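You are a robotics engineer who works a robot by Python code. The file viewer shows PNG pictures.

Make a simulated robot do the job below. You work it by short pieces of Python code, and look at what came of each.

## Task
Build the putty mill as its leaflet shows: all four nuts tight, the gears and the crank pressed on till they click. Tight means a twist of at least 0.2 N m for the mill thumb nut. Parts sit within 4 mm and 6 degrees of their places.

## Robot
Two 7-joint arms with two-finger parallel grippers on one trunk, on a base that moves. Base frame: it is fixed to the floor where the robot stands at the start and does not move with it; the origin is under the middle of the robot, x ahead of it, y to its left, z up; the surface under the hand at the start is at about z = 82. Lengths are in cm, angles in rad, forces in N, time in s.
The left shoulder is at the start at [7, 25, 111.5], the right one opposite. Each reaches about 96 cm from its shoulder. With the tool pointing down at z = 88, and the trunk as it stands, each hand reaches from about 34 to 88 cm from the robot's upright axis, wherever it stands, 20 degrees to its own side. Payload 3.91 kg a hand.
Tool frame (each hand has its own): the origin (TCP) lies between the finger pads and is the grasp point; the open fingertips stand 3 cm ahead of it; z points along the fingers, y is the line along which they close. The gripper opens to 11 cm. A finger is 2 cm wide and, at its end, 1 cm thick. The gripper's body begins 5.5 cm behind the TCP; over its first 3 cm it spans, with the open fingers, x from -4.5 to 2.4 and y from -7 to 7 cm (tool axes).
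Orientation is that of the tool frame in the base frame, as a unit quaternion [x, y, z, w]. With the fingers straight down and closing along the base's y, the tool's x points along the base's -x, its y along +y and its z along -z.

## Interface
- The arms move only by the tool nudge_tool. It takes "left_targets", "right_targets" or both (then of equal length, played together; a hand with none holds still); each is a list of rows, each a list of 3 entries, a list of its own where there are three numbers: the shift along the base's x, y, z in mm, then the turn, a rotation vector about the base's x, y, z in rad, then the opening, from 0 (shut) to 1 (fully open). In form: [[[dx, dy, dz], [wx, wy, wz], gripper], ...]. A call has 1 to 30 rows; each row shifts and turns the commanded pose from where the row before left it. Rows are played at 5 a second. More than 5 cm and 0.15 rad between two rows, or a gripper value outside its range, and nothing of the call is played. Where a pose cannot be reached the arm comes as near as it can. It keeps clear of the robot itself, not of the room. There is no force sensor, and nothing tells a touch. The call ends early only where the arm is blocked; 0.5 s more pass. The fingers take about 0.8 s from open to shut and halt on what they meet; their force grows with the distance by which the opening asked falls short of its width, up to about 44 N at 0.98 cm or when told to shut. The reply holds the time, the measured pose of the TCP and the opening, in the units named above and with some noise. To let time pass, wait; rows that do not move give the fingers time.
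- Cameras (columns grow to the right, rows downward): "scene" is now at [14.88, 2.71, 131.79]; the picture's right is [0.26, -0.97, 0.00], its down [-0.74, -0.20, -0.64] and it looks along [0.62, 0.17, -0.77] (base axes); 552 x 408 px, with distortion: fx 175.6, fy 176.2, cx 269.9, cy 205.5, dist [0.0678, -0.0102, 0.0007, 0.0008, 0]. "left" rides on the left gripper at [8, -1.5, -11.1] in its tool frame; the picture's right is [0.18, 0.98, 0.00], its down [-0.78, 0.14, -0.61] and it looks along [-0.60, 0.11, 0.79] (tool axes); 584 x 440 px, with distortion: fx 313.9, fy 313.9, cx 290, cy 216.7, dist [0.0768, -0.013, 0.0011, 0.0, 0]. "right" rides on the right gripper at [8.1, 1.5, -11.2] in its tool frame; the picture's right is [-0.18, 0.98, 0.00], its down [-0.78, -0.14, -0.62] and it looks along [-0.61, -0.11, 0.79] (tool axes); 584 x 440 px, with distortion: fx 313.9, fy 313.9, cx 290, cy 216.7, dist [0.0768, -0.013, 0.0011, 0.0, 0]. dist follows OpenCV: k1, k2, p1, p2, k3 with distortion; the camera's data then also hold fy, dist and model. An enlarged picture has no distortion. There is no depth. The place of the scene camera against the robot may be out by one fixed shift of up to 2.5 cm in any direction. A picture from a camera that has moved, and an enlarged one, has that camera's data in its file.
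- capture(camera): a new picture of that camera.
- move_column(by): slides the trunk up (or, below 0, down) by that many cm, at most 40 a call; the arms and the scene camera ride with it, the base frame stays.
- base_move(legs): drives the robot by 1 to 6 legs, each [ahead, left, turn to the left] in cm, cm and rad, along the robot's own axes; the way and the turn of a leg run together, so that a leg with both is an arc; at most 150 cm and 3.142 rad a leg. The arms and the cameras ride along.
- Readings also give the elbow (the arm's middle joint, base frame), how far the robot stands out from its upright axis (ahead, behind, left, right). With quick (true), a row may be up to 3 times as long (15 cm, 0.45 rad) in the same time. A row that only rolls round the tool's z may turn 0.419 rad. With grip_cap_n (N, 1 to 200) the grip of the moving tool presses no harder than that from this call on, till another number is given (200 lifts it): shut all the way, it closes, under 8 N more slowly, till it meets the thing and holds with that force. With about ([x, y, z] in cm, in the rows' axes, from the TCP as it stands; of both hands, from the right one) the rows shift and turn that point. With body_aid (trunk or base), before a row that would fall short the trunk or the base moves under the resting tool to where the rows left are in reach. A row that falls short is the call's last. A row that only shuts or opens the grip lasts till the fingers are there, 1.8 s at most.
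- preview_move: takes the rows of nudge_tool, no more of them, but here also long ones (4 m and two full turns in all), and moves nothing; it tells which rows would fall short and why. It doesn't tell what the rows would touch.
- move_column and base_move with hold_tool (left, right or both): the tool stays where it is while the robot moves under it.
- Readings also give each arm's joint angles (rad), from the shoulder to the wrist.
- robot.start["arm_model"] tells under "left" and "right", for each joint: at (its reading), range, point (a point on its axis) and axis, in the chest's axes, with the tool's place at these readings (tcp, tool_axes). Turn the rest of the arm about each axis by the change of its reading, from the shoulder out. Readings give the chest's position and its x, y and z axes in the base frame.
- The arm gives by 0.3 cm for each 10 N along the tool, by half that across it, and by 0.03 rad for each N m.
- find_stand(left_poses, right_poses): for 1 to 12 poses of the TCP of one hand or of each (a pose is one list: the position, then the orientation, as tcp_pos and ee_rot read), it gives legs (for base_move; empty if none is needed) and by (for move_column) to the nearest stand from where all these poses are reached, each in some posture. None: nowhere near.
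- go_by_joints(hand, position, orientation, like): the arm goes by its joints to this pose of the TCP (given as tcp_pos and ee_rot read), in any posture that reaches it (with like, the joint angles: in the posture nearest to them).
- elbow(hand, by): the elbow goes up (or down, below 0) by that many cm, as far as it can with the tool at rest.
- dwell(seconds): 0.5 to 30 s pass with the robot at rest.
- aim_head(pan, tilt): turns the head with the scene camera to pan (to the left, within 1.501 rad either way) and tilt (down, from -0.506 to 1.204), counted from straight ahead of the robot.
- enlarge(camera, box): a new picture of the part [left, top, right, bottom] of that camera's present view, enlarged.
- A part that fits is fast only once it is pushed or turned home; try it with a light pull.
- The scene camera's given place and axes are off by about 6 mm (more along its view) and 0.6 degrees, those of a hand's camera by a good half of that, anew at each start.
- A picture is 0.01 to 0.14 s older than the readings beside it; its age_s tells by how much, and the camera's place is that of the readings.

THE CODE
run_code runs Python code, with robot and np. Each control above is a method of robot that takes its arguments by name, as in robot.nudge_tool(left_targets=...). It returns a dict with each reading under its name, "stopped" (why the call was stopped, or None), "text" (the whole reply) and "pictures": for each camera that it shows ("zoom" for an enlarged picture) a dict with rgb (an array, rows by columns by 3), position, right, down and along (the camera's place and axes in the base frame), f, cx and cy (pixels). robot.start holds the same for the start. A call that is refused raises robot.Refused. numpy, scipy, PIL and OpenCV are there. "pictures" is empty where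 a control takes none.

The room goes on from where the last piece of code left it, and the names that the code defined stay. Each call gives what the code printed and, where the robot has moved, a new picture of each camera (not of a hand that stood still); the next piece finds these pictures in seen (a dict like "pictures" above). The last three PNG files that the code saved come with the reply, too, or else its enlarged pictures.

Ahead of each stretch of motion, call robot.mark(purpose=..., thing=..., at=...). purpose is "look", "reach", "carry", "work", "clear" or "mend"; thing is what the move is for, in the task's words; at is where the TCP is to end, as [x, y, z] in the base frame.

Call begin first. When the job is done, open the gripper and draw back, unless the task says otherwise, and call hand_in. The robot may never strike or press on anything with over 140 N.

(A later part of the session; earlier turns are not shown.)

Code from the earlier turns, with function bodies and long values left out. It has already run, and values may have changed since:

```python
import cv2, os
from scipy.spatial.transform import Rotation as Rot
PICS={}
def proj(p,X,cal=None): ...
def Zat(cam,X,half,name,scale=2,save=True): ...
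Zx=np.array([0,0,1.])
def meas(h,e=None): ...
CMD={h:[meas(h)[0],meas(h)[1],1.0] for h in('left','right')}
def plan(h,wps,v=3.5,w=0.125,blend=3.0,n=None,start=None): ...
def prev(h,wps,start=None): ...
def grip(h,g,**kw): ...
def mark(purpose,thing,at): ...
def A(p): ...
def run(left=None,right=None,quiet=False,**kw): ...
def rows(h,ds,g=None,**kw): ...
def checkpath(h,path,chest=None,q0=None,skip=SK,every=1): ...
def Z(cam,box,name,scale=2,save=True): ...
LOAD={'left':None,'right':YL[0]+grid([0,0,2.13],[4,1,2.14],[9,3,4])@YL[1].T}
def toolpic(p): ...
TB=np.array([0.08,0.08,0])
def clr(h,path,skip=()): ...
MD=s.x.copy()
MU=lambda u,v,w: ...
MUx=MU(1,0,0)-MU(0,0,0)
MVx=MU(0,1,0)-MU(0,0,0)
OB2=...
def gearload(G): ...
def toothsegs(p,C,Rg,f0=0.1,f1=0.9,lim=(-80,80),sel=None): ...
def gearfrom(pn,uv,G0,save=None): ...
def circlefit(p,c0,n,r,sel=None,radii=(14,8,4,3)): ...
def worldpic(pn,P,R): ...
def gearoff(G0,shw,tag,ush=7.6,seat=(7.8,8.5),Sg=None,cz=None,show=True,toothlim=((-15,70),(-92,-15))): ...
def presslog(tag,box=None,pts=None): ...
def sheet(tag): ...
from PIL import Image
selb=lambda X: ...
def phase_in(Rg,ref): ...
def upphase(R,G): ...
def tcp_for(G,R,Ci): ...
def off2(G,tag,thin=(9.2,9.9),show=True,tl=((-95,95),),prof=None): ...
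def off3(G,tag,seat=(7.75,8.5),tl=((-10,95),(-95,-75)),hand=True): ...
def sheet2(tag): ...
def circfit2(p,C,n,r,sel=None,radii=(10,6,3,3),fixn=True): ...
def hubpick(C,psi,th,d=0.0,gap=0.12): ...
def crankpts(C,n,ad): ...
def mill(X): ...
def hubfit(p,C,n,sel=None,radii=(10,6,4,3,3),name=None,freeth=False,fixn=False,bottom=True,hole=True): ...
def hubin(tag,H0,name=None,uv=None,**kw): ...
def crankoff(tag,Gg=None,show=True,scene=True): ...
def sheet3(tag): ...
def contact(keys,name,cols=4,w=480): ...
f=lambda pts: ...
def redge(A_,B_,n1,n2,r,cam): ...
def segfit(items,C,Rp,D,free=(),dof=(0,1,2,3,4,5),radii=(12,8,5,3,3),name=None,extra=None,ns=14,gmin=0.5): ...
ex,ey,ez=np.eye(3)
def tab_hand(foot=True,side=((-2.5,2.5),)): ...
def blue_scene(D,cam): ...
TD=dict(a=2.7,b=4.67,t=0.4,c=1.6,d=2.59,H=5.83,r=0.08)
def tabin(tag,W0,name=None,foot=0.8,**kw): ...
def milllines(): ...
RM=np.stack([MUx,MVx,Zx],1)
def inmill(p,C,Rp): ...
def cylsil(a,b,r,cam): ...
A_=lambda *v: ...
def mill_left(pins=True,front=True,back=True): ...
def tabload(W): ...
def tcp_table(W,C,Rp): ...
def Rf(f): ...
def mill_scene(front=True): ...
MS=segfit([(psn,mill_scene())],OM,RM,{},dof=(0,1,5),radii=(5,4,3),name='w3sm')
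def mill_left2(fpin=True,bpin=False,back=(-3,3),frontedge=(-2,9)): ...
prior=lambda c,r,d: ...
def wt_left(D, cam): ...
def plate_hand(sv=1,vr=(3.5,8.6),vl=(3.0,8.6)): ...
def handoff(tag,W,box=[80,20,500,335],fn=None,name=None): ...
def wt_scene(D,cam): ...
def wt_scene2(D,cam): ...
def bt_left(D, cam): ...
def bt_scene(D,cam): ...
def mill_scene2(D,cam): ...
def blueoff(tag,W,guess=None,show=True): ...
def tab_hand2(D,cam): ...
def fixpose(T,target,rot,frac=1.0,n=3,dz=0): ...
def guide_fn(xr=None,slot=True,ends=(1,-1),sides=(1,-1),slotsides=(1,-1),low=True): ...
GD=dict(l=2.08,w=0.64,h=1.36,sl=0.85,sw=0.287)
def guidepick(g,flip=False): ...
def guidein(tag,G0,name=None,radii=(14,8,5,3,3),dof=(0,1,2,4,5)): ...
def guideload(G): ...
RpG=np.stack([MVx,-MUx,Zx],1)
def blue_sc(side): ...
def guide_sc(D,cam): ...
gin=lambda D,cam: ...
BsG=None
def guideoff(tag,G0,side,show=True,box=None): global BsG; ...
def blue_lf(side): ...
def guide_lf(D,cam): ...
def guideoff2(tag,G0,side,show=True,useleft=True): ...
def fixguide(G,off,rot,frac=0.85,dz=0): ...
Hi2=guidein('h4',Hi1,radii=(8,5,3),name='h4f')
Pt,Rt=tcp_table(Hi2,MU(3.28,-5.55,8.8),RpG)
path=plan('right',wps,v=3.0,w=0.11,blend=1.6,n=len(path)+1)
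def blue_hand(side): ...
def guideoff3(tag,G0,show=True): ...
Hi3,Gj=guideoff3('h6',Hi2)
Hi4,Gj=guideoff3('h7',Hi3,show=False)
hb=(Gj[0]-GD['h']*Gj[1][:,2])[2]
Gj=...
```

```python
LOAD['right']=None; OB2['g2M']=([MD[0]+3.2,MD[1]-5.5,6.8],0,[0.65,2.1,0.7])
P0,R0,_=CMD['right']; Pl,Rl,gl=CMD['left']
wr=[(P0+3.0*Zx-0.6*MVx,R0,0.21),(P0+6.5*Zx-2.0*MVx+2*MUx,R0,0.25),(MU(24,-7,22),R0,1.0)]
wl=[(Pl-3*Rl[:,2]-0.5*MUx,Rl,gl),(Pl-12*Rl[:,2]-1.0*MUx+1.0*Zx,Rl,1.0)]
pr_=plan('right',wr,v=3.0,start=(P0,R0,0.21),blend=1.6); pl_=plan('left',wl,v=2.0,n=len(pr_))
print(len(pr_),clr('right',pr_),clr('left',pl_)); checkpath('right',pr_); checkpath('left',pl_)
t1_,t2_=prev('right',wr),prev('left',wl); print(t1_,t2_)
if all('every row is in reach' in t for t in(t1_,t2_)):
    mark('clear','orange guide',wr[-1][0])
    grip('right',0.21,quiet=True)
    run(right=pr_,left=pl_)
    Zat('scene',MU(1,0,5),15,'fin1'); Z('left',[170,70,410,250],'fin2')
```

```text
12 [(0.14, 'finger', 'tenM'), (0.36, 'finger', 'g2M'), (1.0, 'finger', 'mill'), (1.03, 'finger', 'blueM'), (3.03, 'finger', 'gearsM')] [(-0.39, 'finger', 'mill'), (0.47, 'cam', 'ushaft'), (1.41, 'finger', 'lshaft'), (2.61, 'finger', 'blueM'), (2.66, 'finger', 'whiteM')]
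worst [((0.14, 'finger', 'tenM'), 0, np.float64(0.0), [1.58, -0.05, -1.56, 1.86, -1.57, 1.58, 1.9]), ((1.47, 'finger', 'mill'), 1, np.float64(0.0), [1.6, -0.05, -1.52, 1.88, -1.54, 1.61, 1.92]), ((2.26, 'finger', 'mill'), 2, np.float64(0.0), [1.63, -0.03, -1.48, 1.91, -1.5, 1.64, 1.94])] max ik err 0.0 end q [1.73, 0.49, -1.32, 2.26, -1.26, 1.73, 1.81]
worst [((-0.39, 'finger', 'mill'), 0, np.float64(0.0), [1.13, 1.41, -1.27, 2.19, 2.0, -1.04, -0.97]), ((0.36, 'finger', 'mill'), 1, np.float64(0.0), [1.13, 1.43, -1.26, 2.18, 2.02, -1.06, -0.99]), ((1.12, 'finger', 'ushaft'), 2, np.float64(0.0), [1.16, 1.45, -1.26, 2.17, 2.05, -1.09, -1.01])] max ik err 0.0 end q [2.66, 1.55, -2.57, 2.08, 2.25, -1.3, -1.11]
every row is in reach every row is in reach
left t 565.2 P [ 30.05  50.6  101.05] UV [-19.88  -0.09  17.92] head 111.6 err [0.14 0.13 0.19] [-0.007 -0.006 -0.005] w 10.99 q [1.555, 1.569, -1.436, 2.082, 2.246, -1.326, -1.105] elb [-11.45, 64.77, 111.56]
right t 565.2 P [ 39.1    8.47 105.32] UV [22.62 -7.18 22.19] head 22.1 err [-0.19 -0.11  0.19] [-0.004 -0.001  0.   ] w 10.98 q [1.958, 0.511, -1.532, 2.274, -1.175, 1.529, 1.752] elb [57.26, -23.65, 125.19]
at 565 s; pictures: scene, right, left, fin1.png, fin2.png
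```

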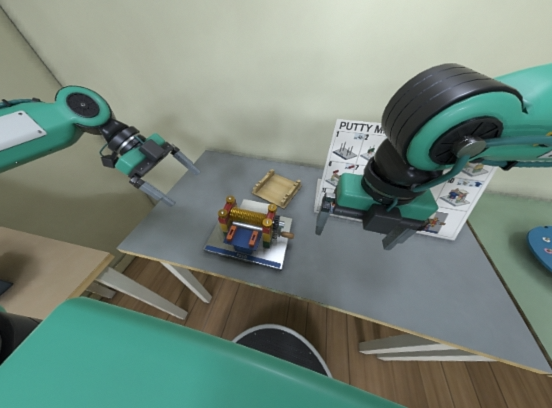

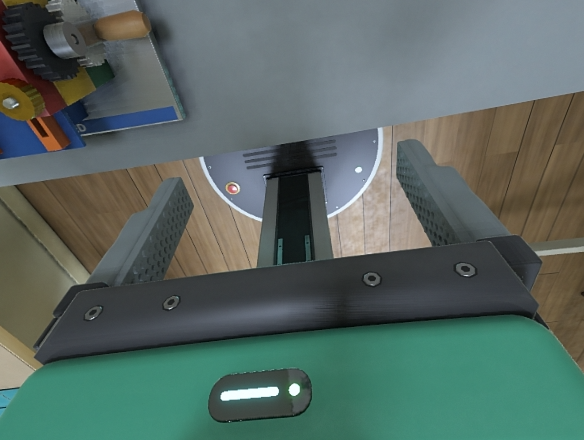

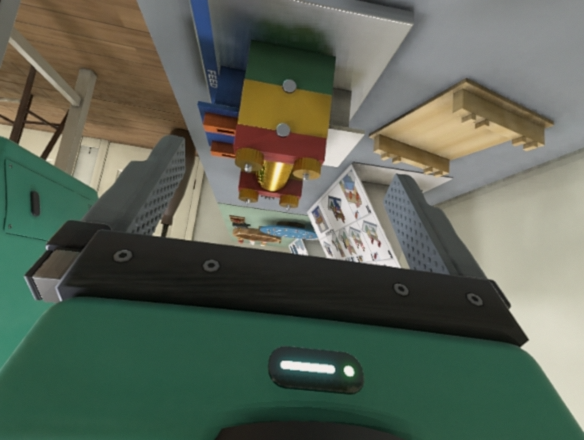

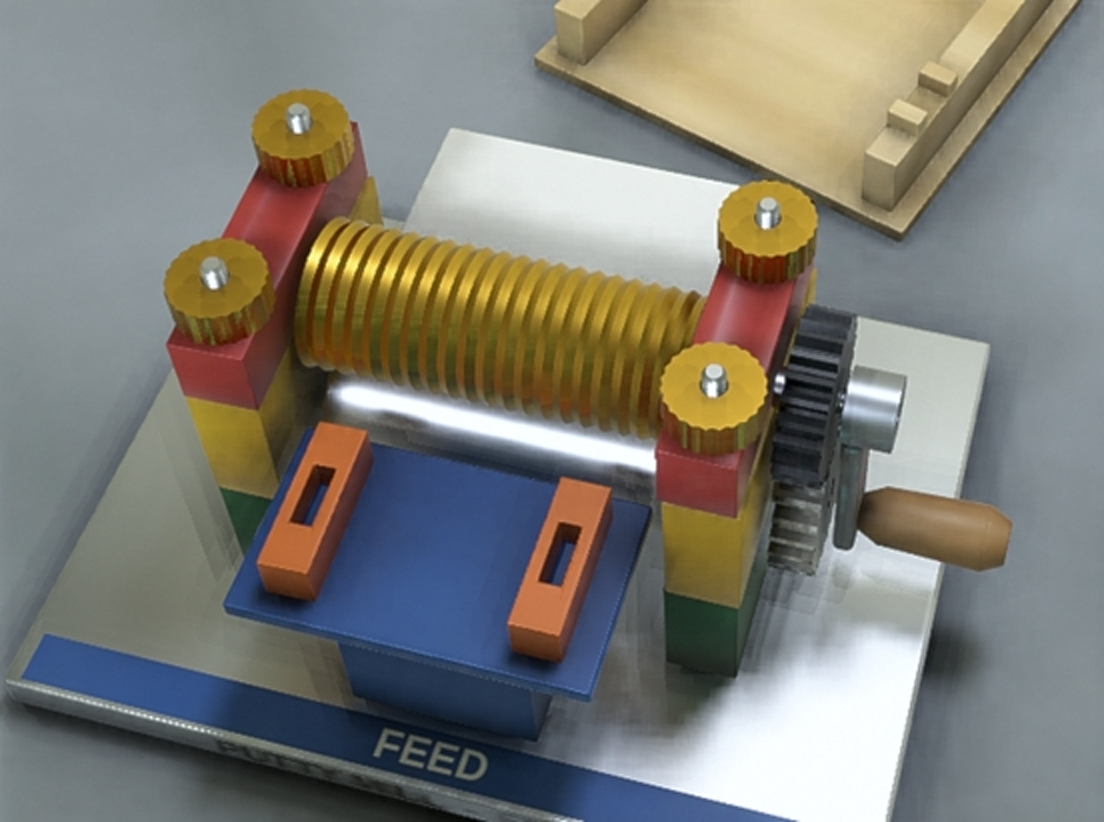

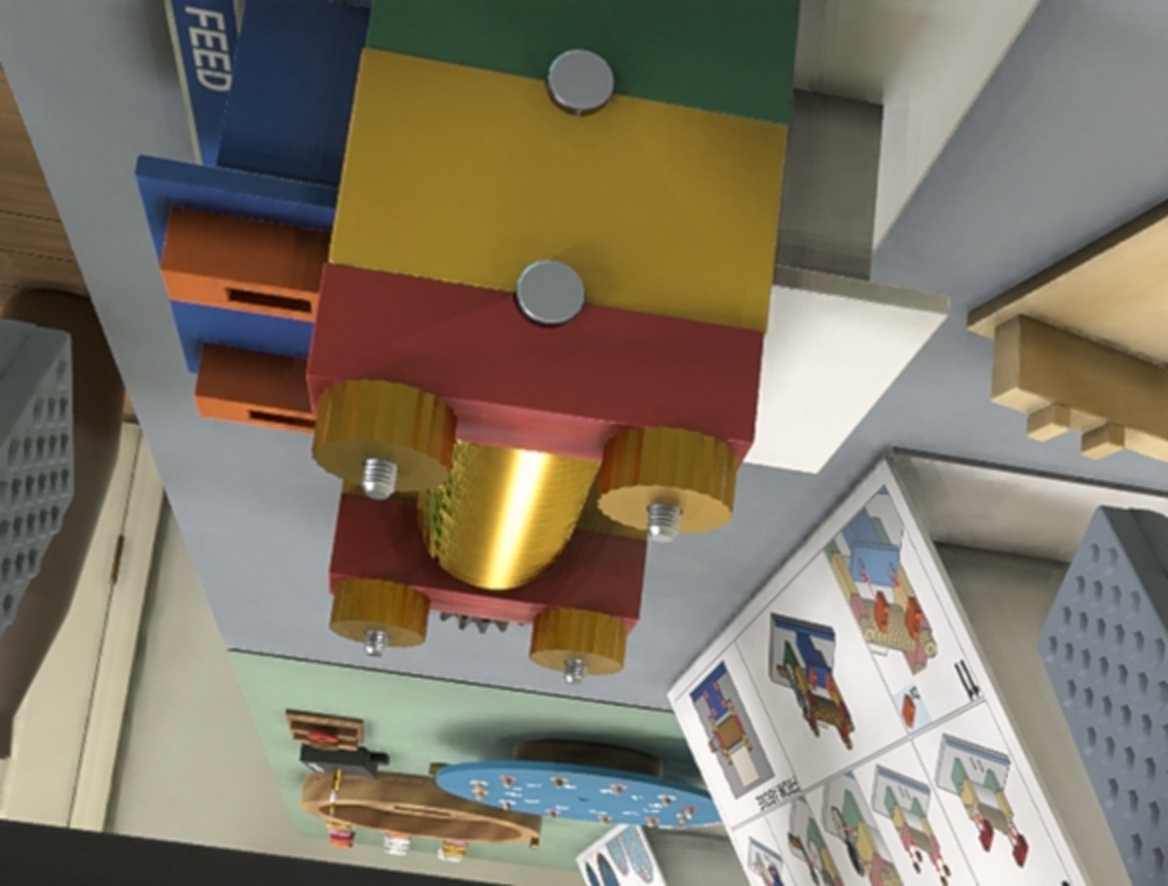

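```python
ps_=A(Zat('scene',MU(0,0,5),14,'f0',save=False)); M2=segfit([(ps_,mill_scene(front=False))],MS[0],MS[1],{},dof=(0,1,5),radii=(5,4,3)); print('mill',mill(M2[0]).round(2),Rot.from_matrix(RM.T@M2[1]).as_rotvec().round(4))
qs=inmill(A(Zat('scene',MU(0,-5.5,6),7.5,'f1',save=False)),M2[0],M2[1]); Rp=np.stack([ey,-ex,ez],1)
T=segfit([(qs,blue_sc(1)),(qs,bt_scene)],A_(0,-5.5,5.85),Rp,TD,dof=(0,1,5),radii=(12,8,5,3)); print('blue',T[0].round(2),np.degrees(Rot.from_matrix(T[1]@Rp.T).as_rotvec()).round(1),T[3:])
for s in(-1,1):
    g=segfit([(qs,guide_fn())],A_(3.2*s,-5.5,7.2),Rp,GD,dof=(0,1,5),radii=(12,8,5,3)); print('guide',g[0].round(2),np.degrees(Rot.from_matrix(g[1]@Rp.T).as_rotvec()).round(1),g[3:])
qw=inmill(ps_,M2[0],M2[1]); T3=segfit([(qw,wt_scene2)],A_(0,5.5,5.85),Rp,TD,dof=(0,1,5),radii=(10,6,4,3)); print('white',T3[0].round(2),np.degrees(Rot.from_matrix(T3[1]@Rp.T).as_rotvec()).round(1))
Z('right',[0,0,170,128],'f2'); Zat('scene',MU(9,0,6.5),7,'f3')
# nut flutes now against the picture taken before the tables went on
ims=[]
for pn in('ml0','f0'):
    p=A(PICS[pn]); row=[]
    for s in(-1,1):
        for t in(-1,1):
            g=np.stack(np.meshgrid(np.linspace(-1.6,1.6,280),np.linspace(1.6,-1.6,280)),-1).reshape(-1,2); X=MU(6.2*s,2.6*t,11.5)+g[:,:1]*MUx+g[:,1:]*MVx; uv=proj(p,X).reshape(280,280,2).astype(np.float32)
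            row.append(cv2.remap(p['rgb'],uv[...,0],uv[...,1],cv2.INTER_CUBIC))
    ims.append(np.concatenate(row,1))
Image.fromarray(np.concatenate(ims,0)).save('nuts.png')
```

```text
mill [-0.02  0.08  0.  ] [ 0.      0.     -0.0022]
blue [-0.09 -5.49  5.85] [ 0.   0.  -0.2] (np.float64(0.52), np.float64(1.77))
guide [-3.27 -5.42  7.2 ] [0.  0.  1.4] (np.float64(0.53), np.float64(0.97))
guide [ 3.13 -5.45  7.2 ] [ 0.   0.  -0.1] (np.float64(0.53), np.float64(1.01))
white [-0.13  5.59  5.85] [ 0.   0.  -0.1]
at 565 s; pictures: f2.png, f3.png, nuts.png
```

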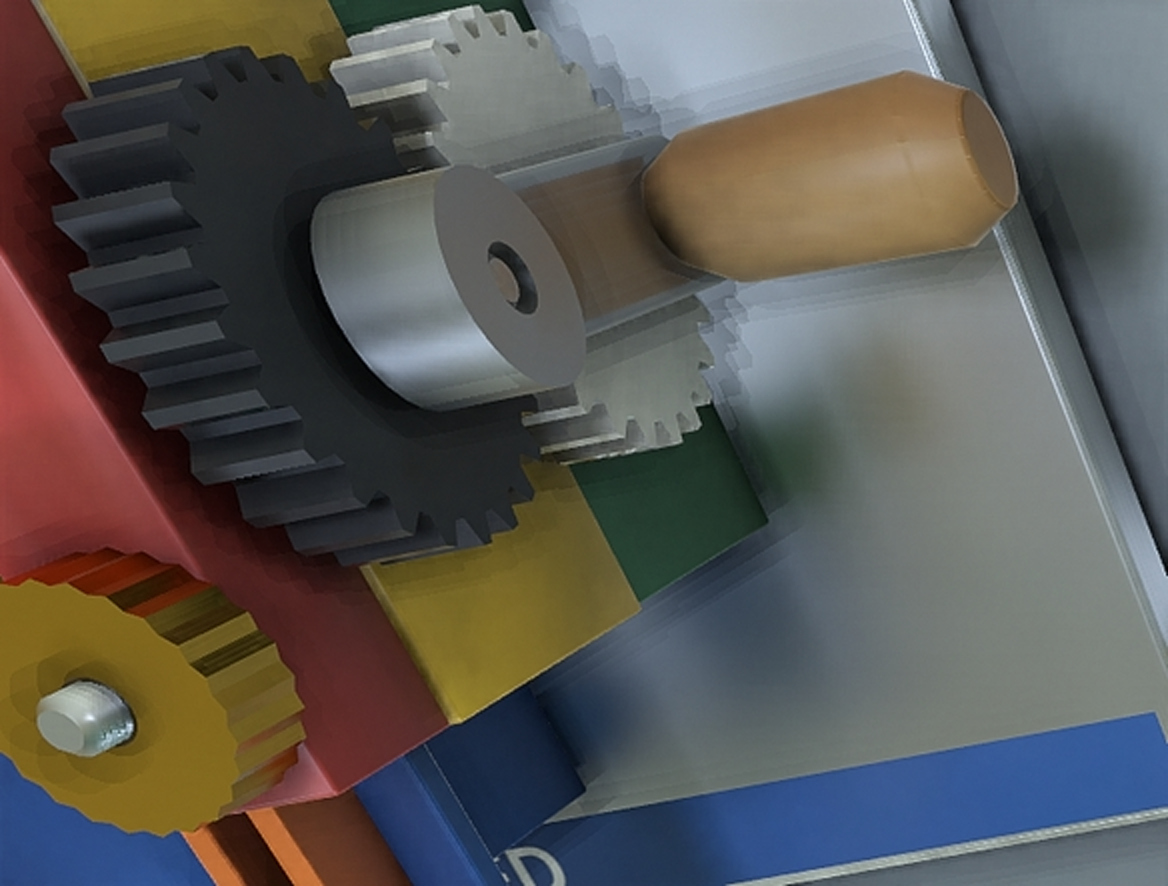

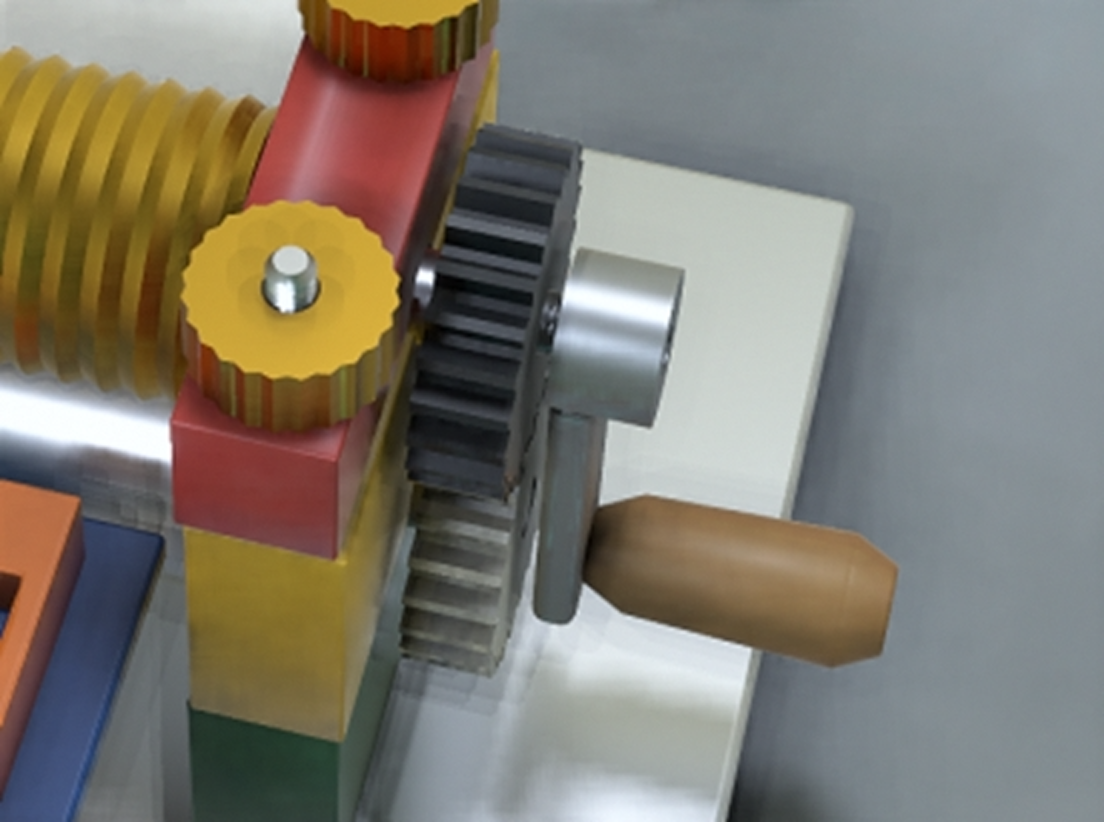

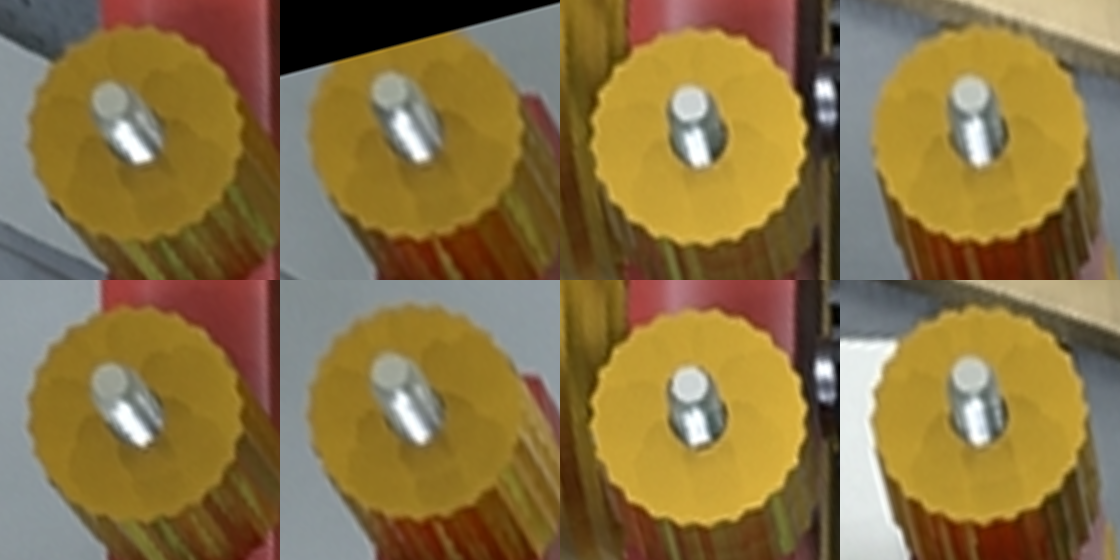

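Request:
hand_in()

```text
Handed in.
```

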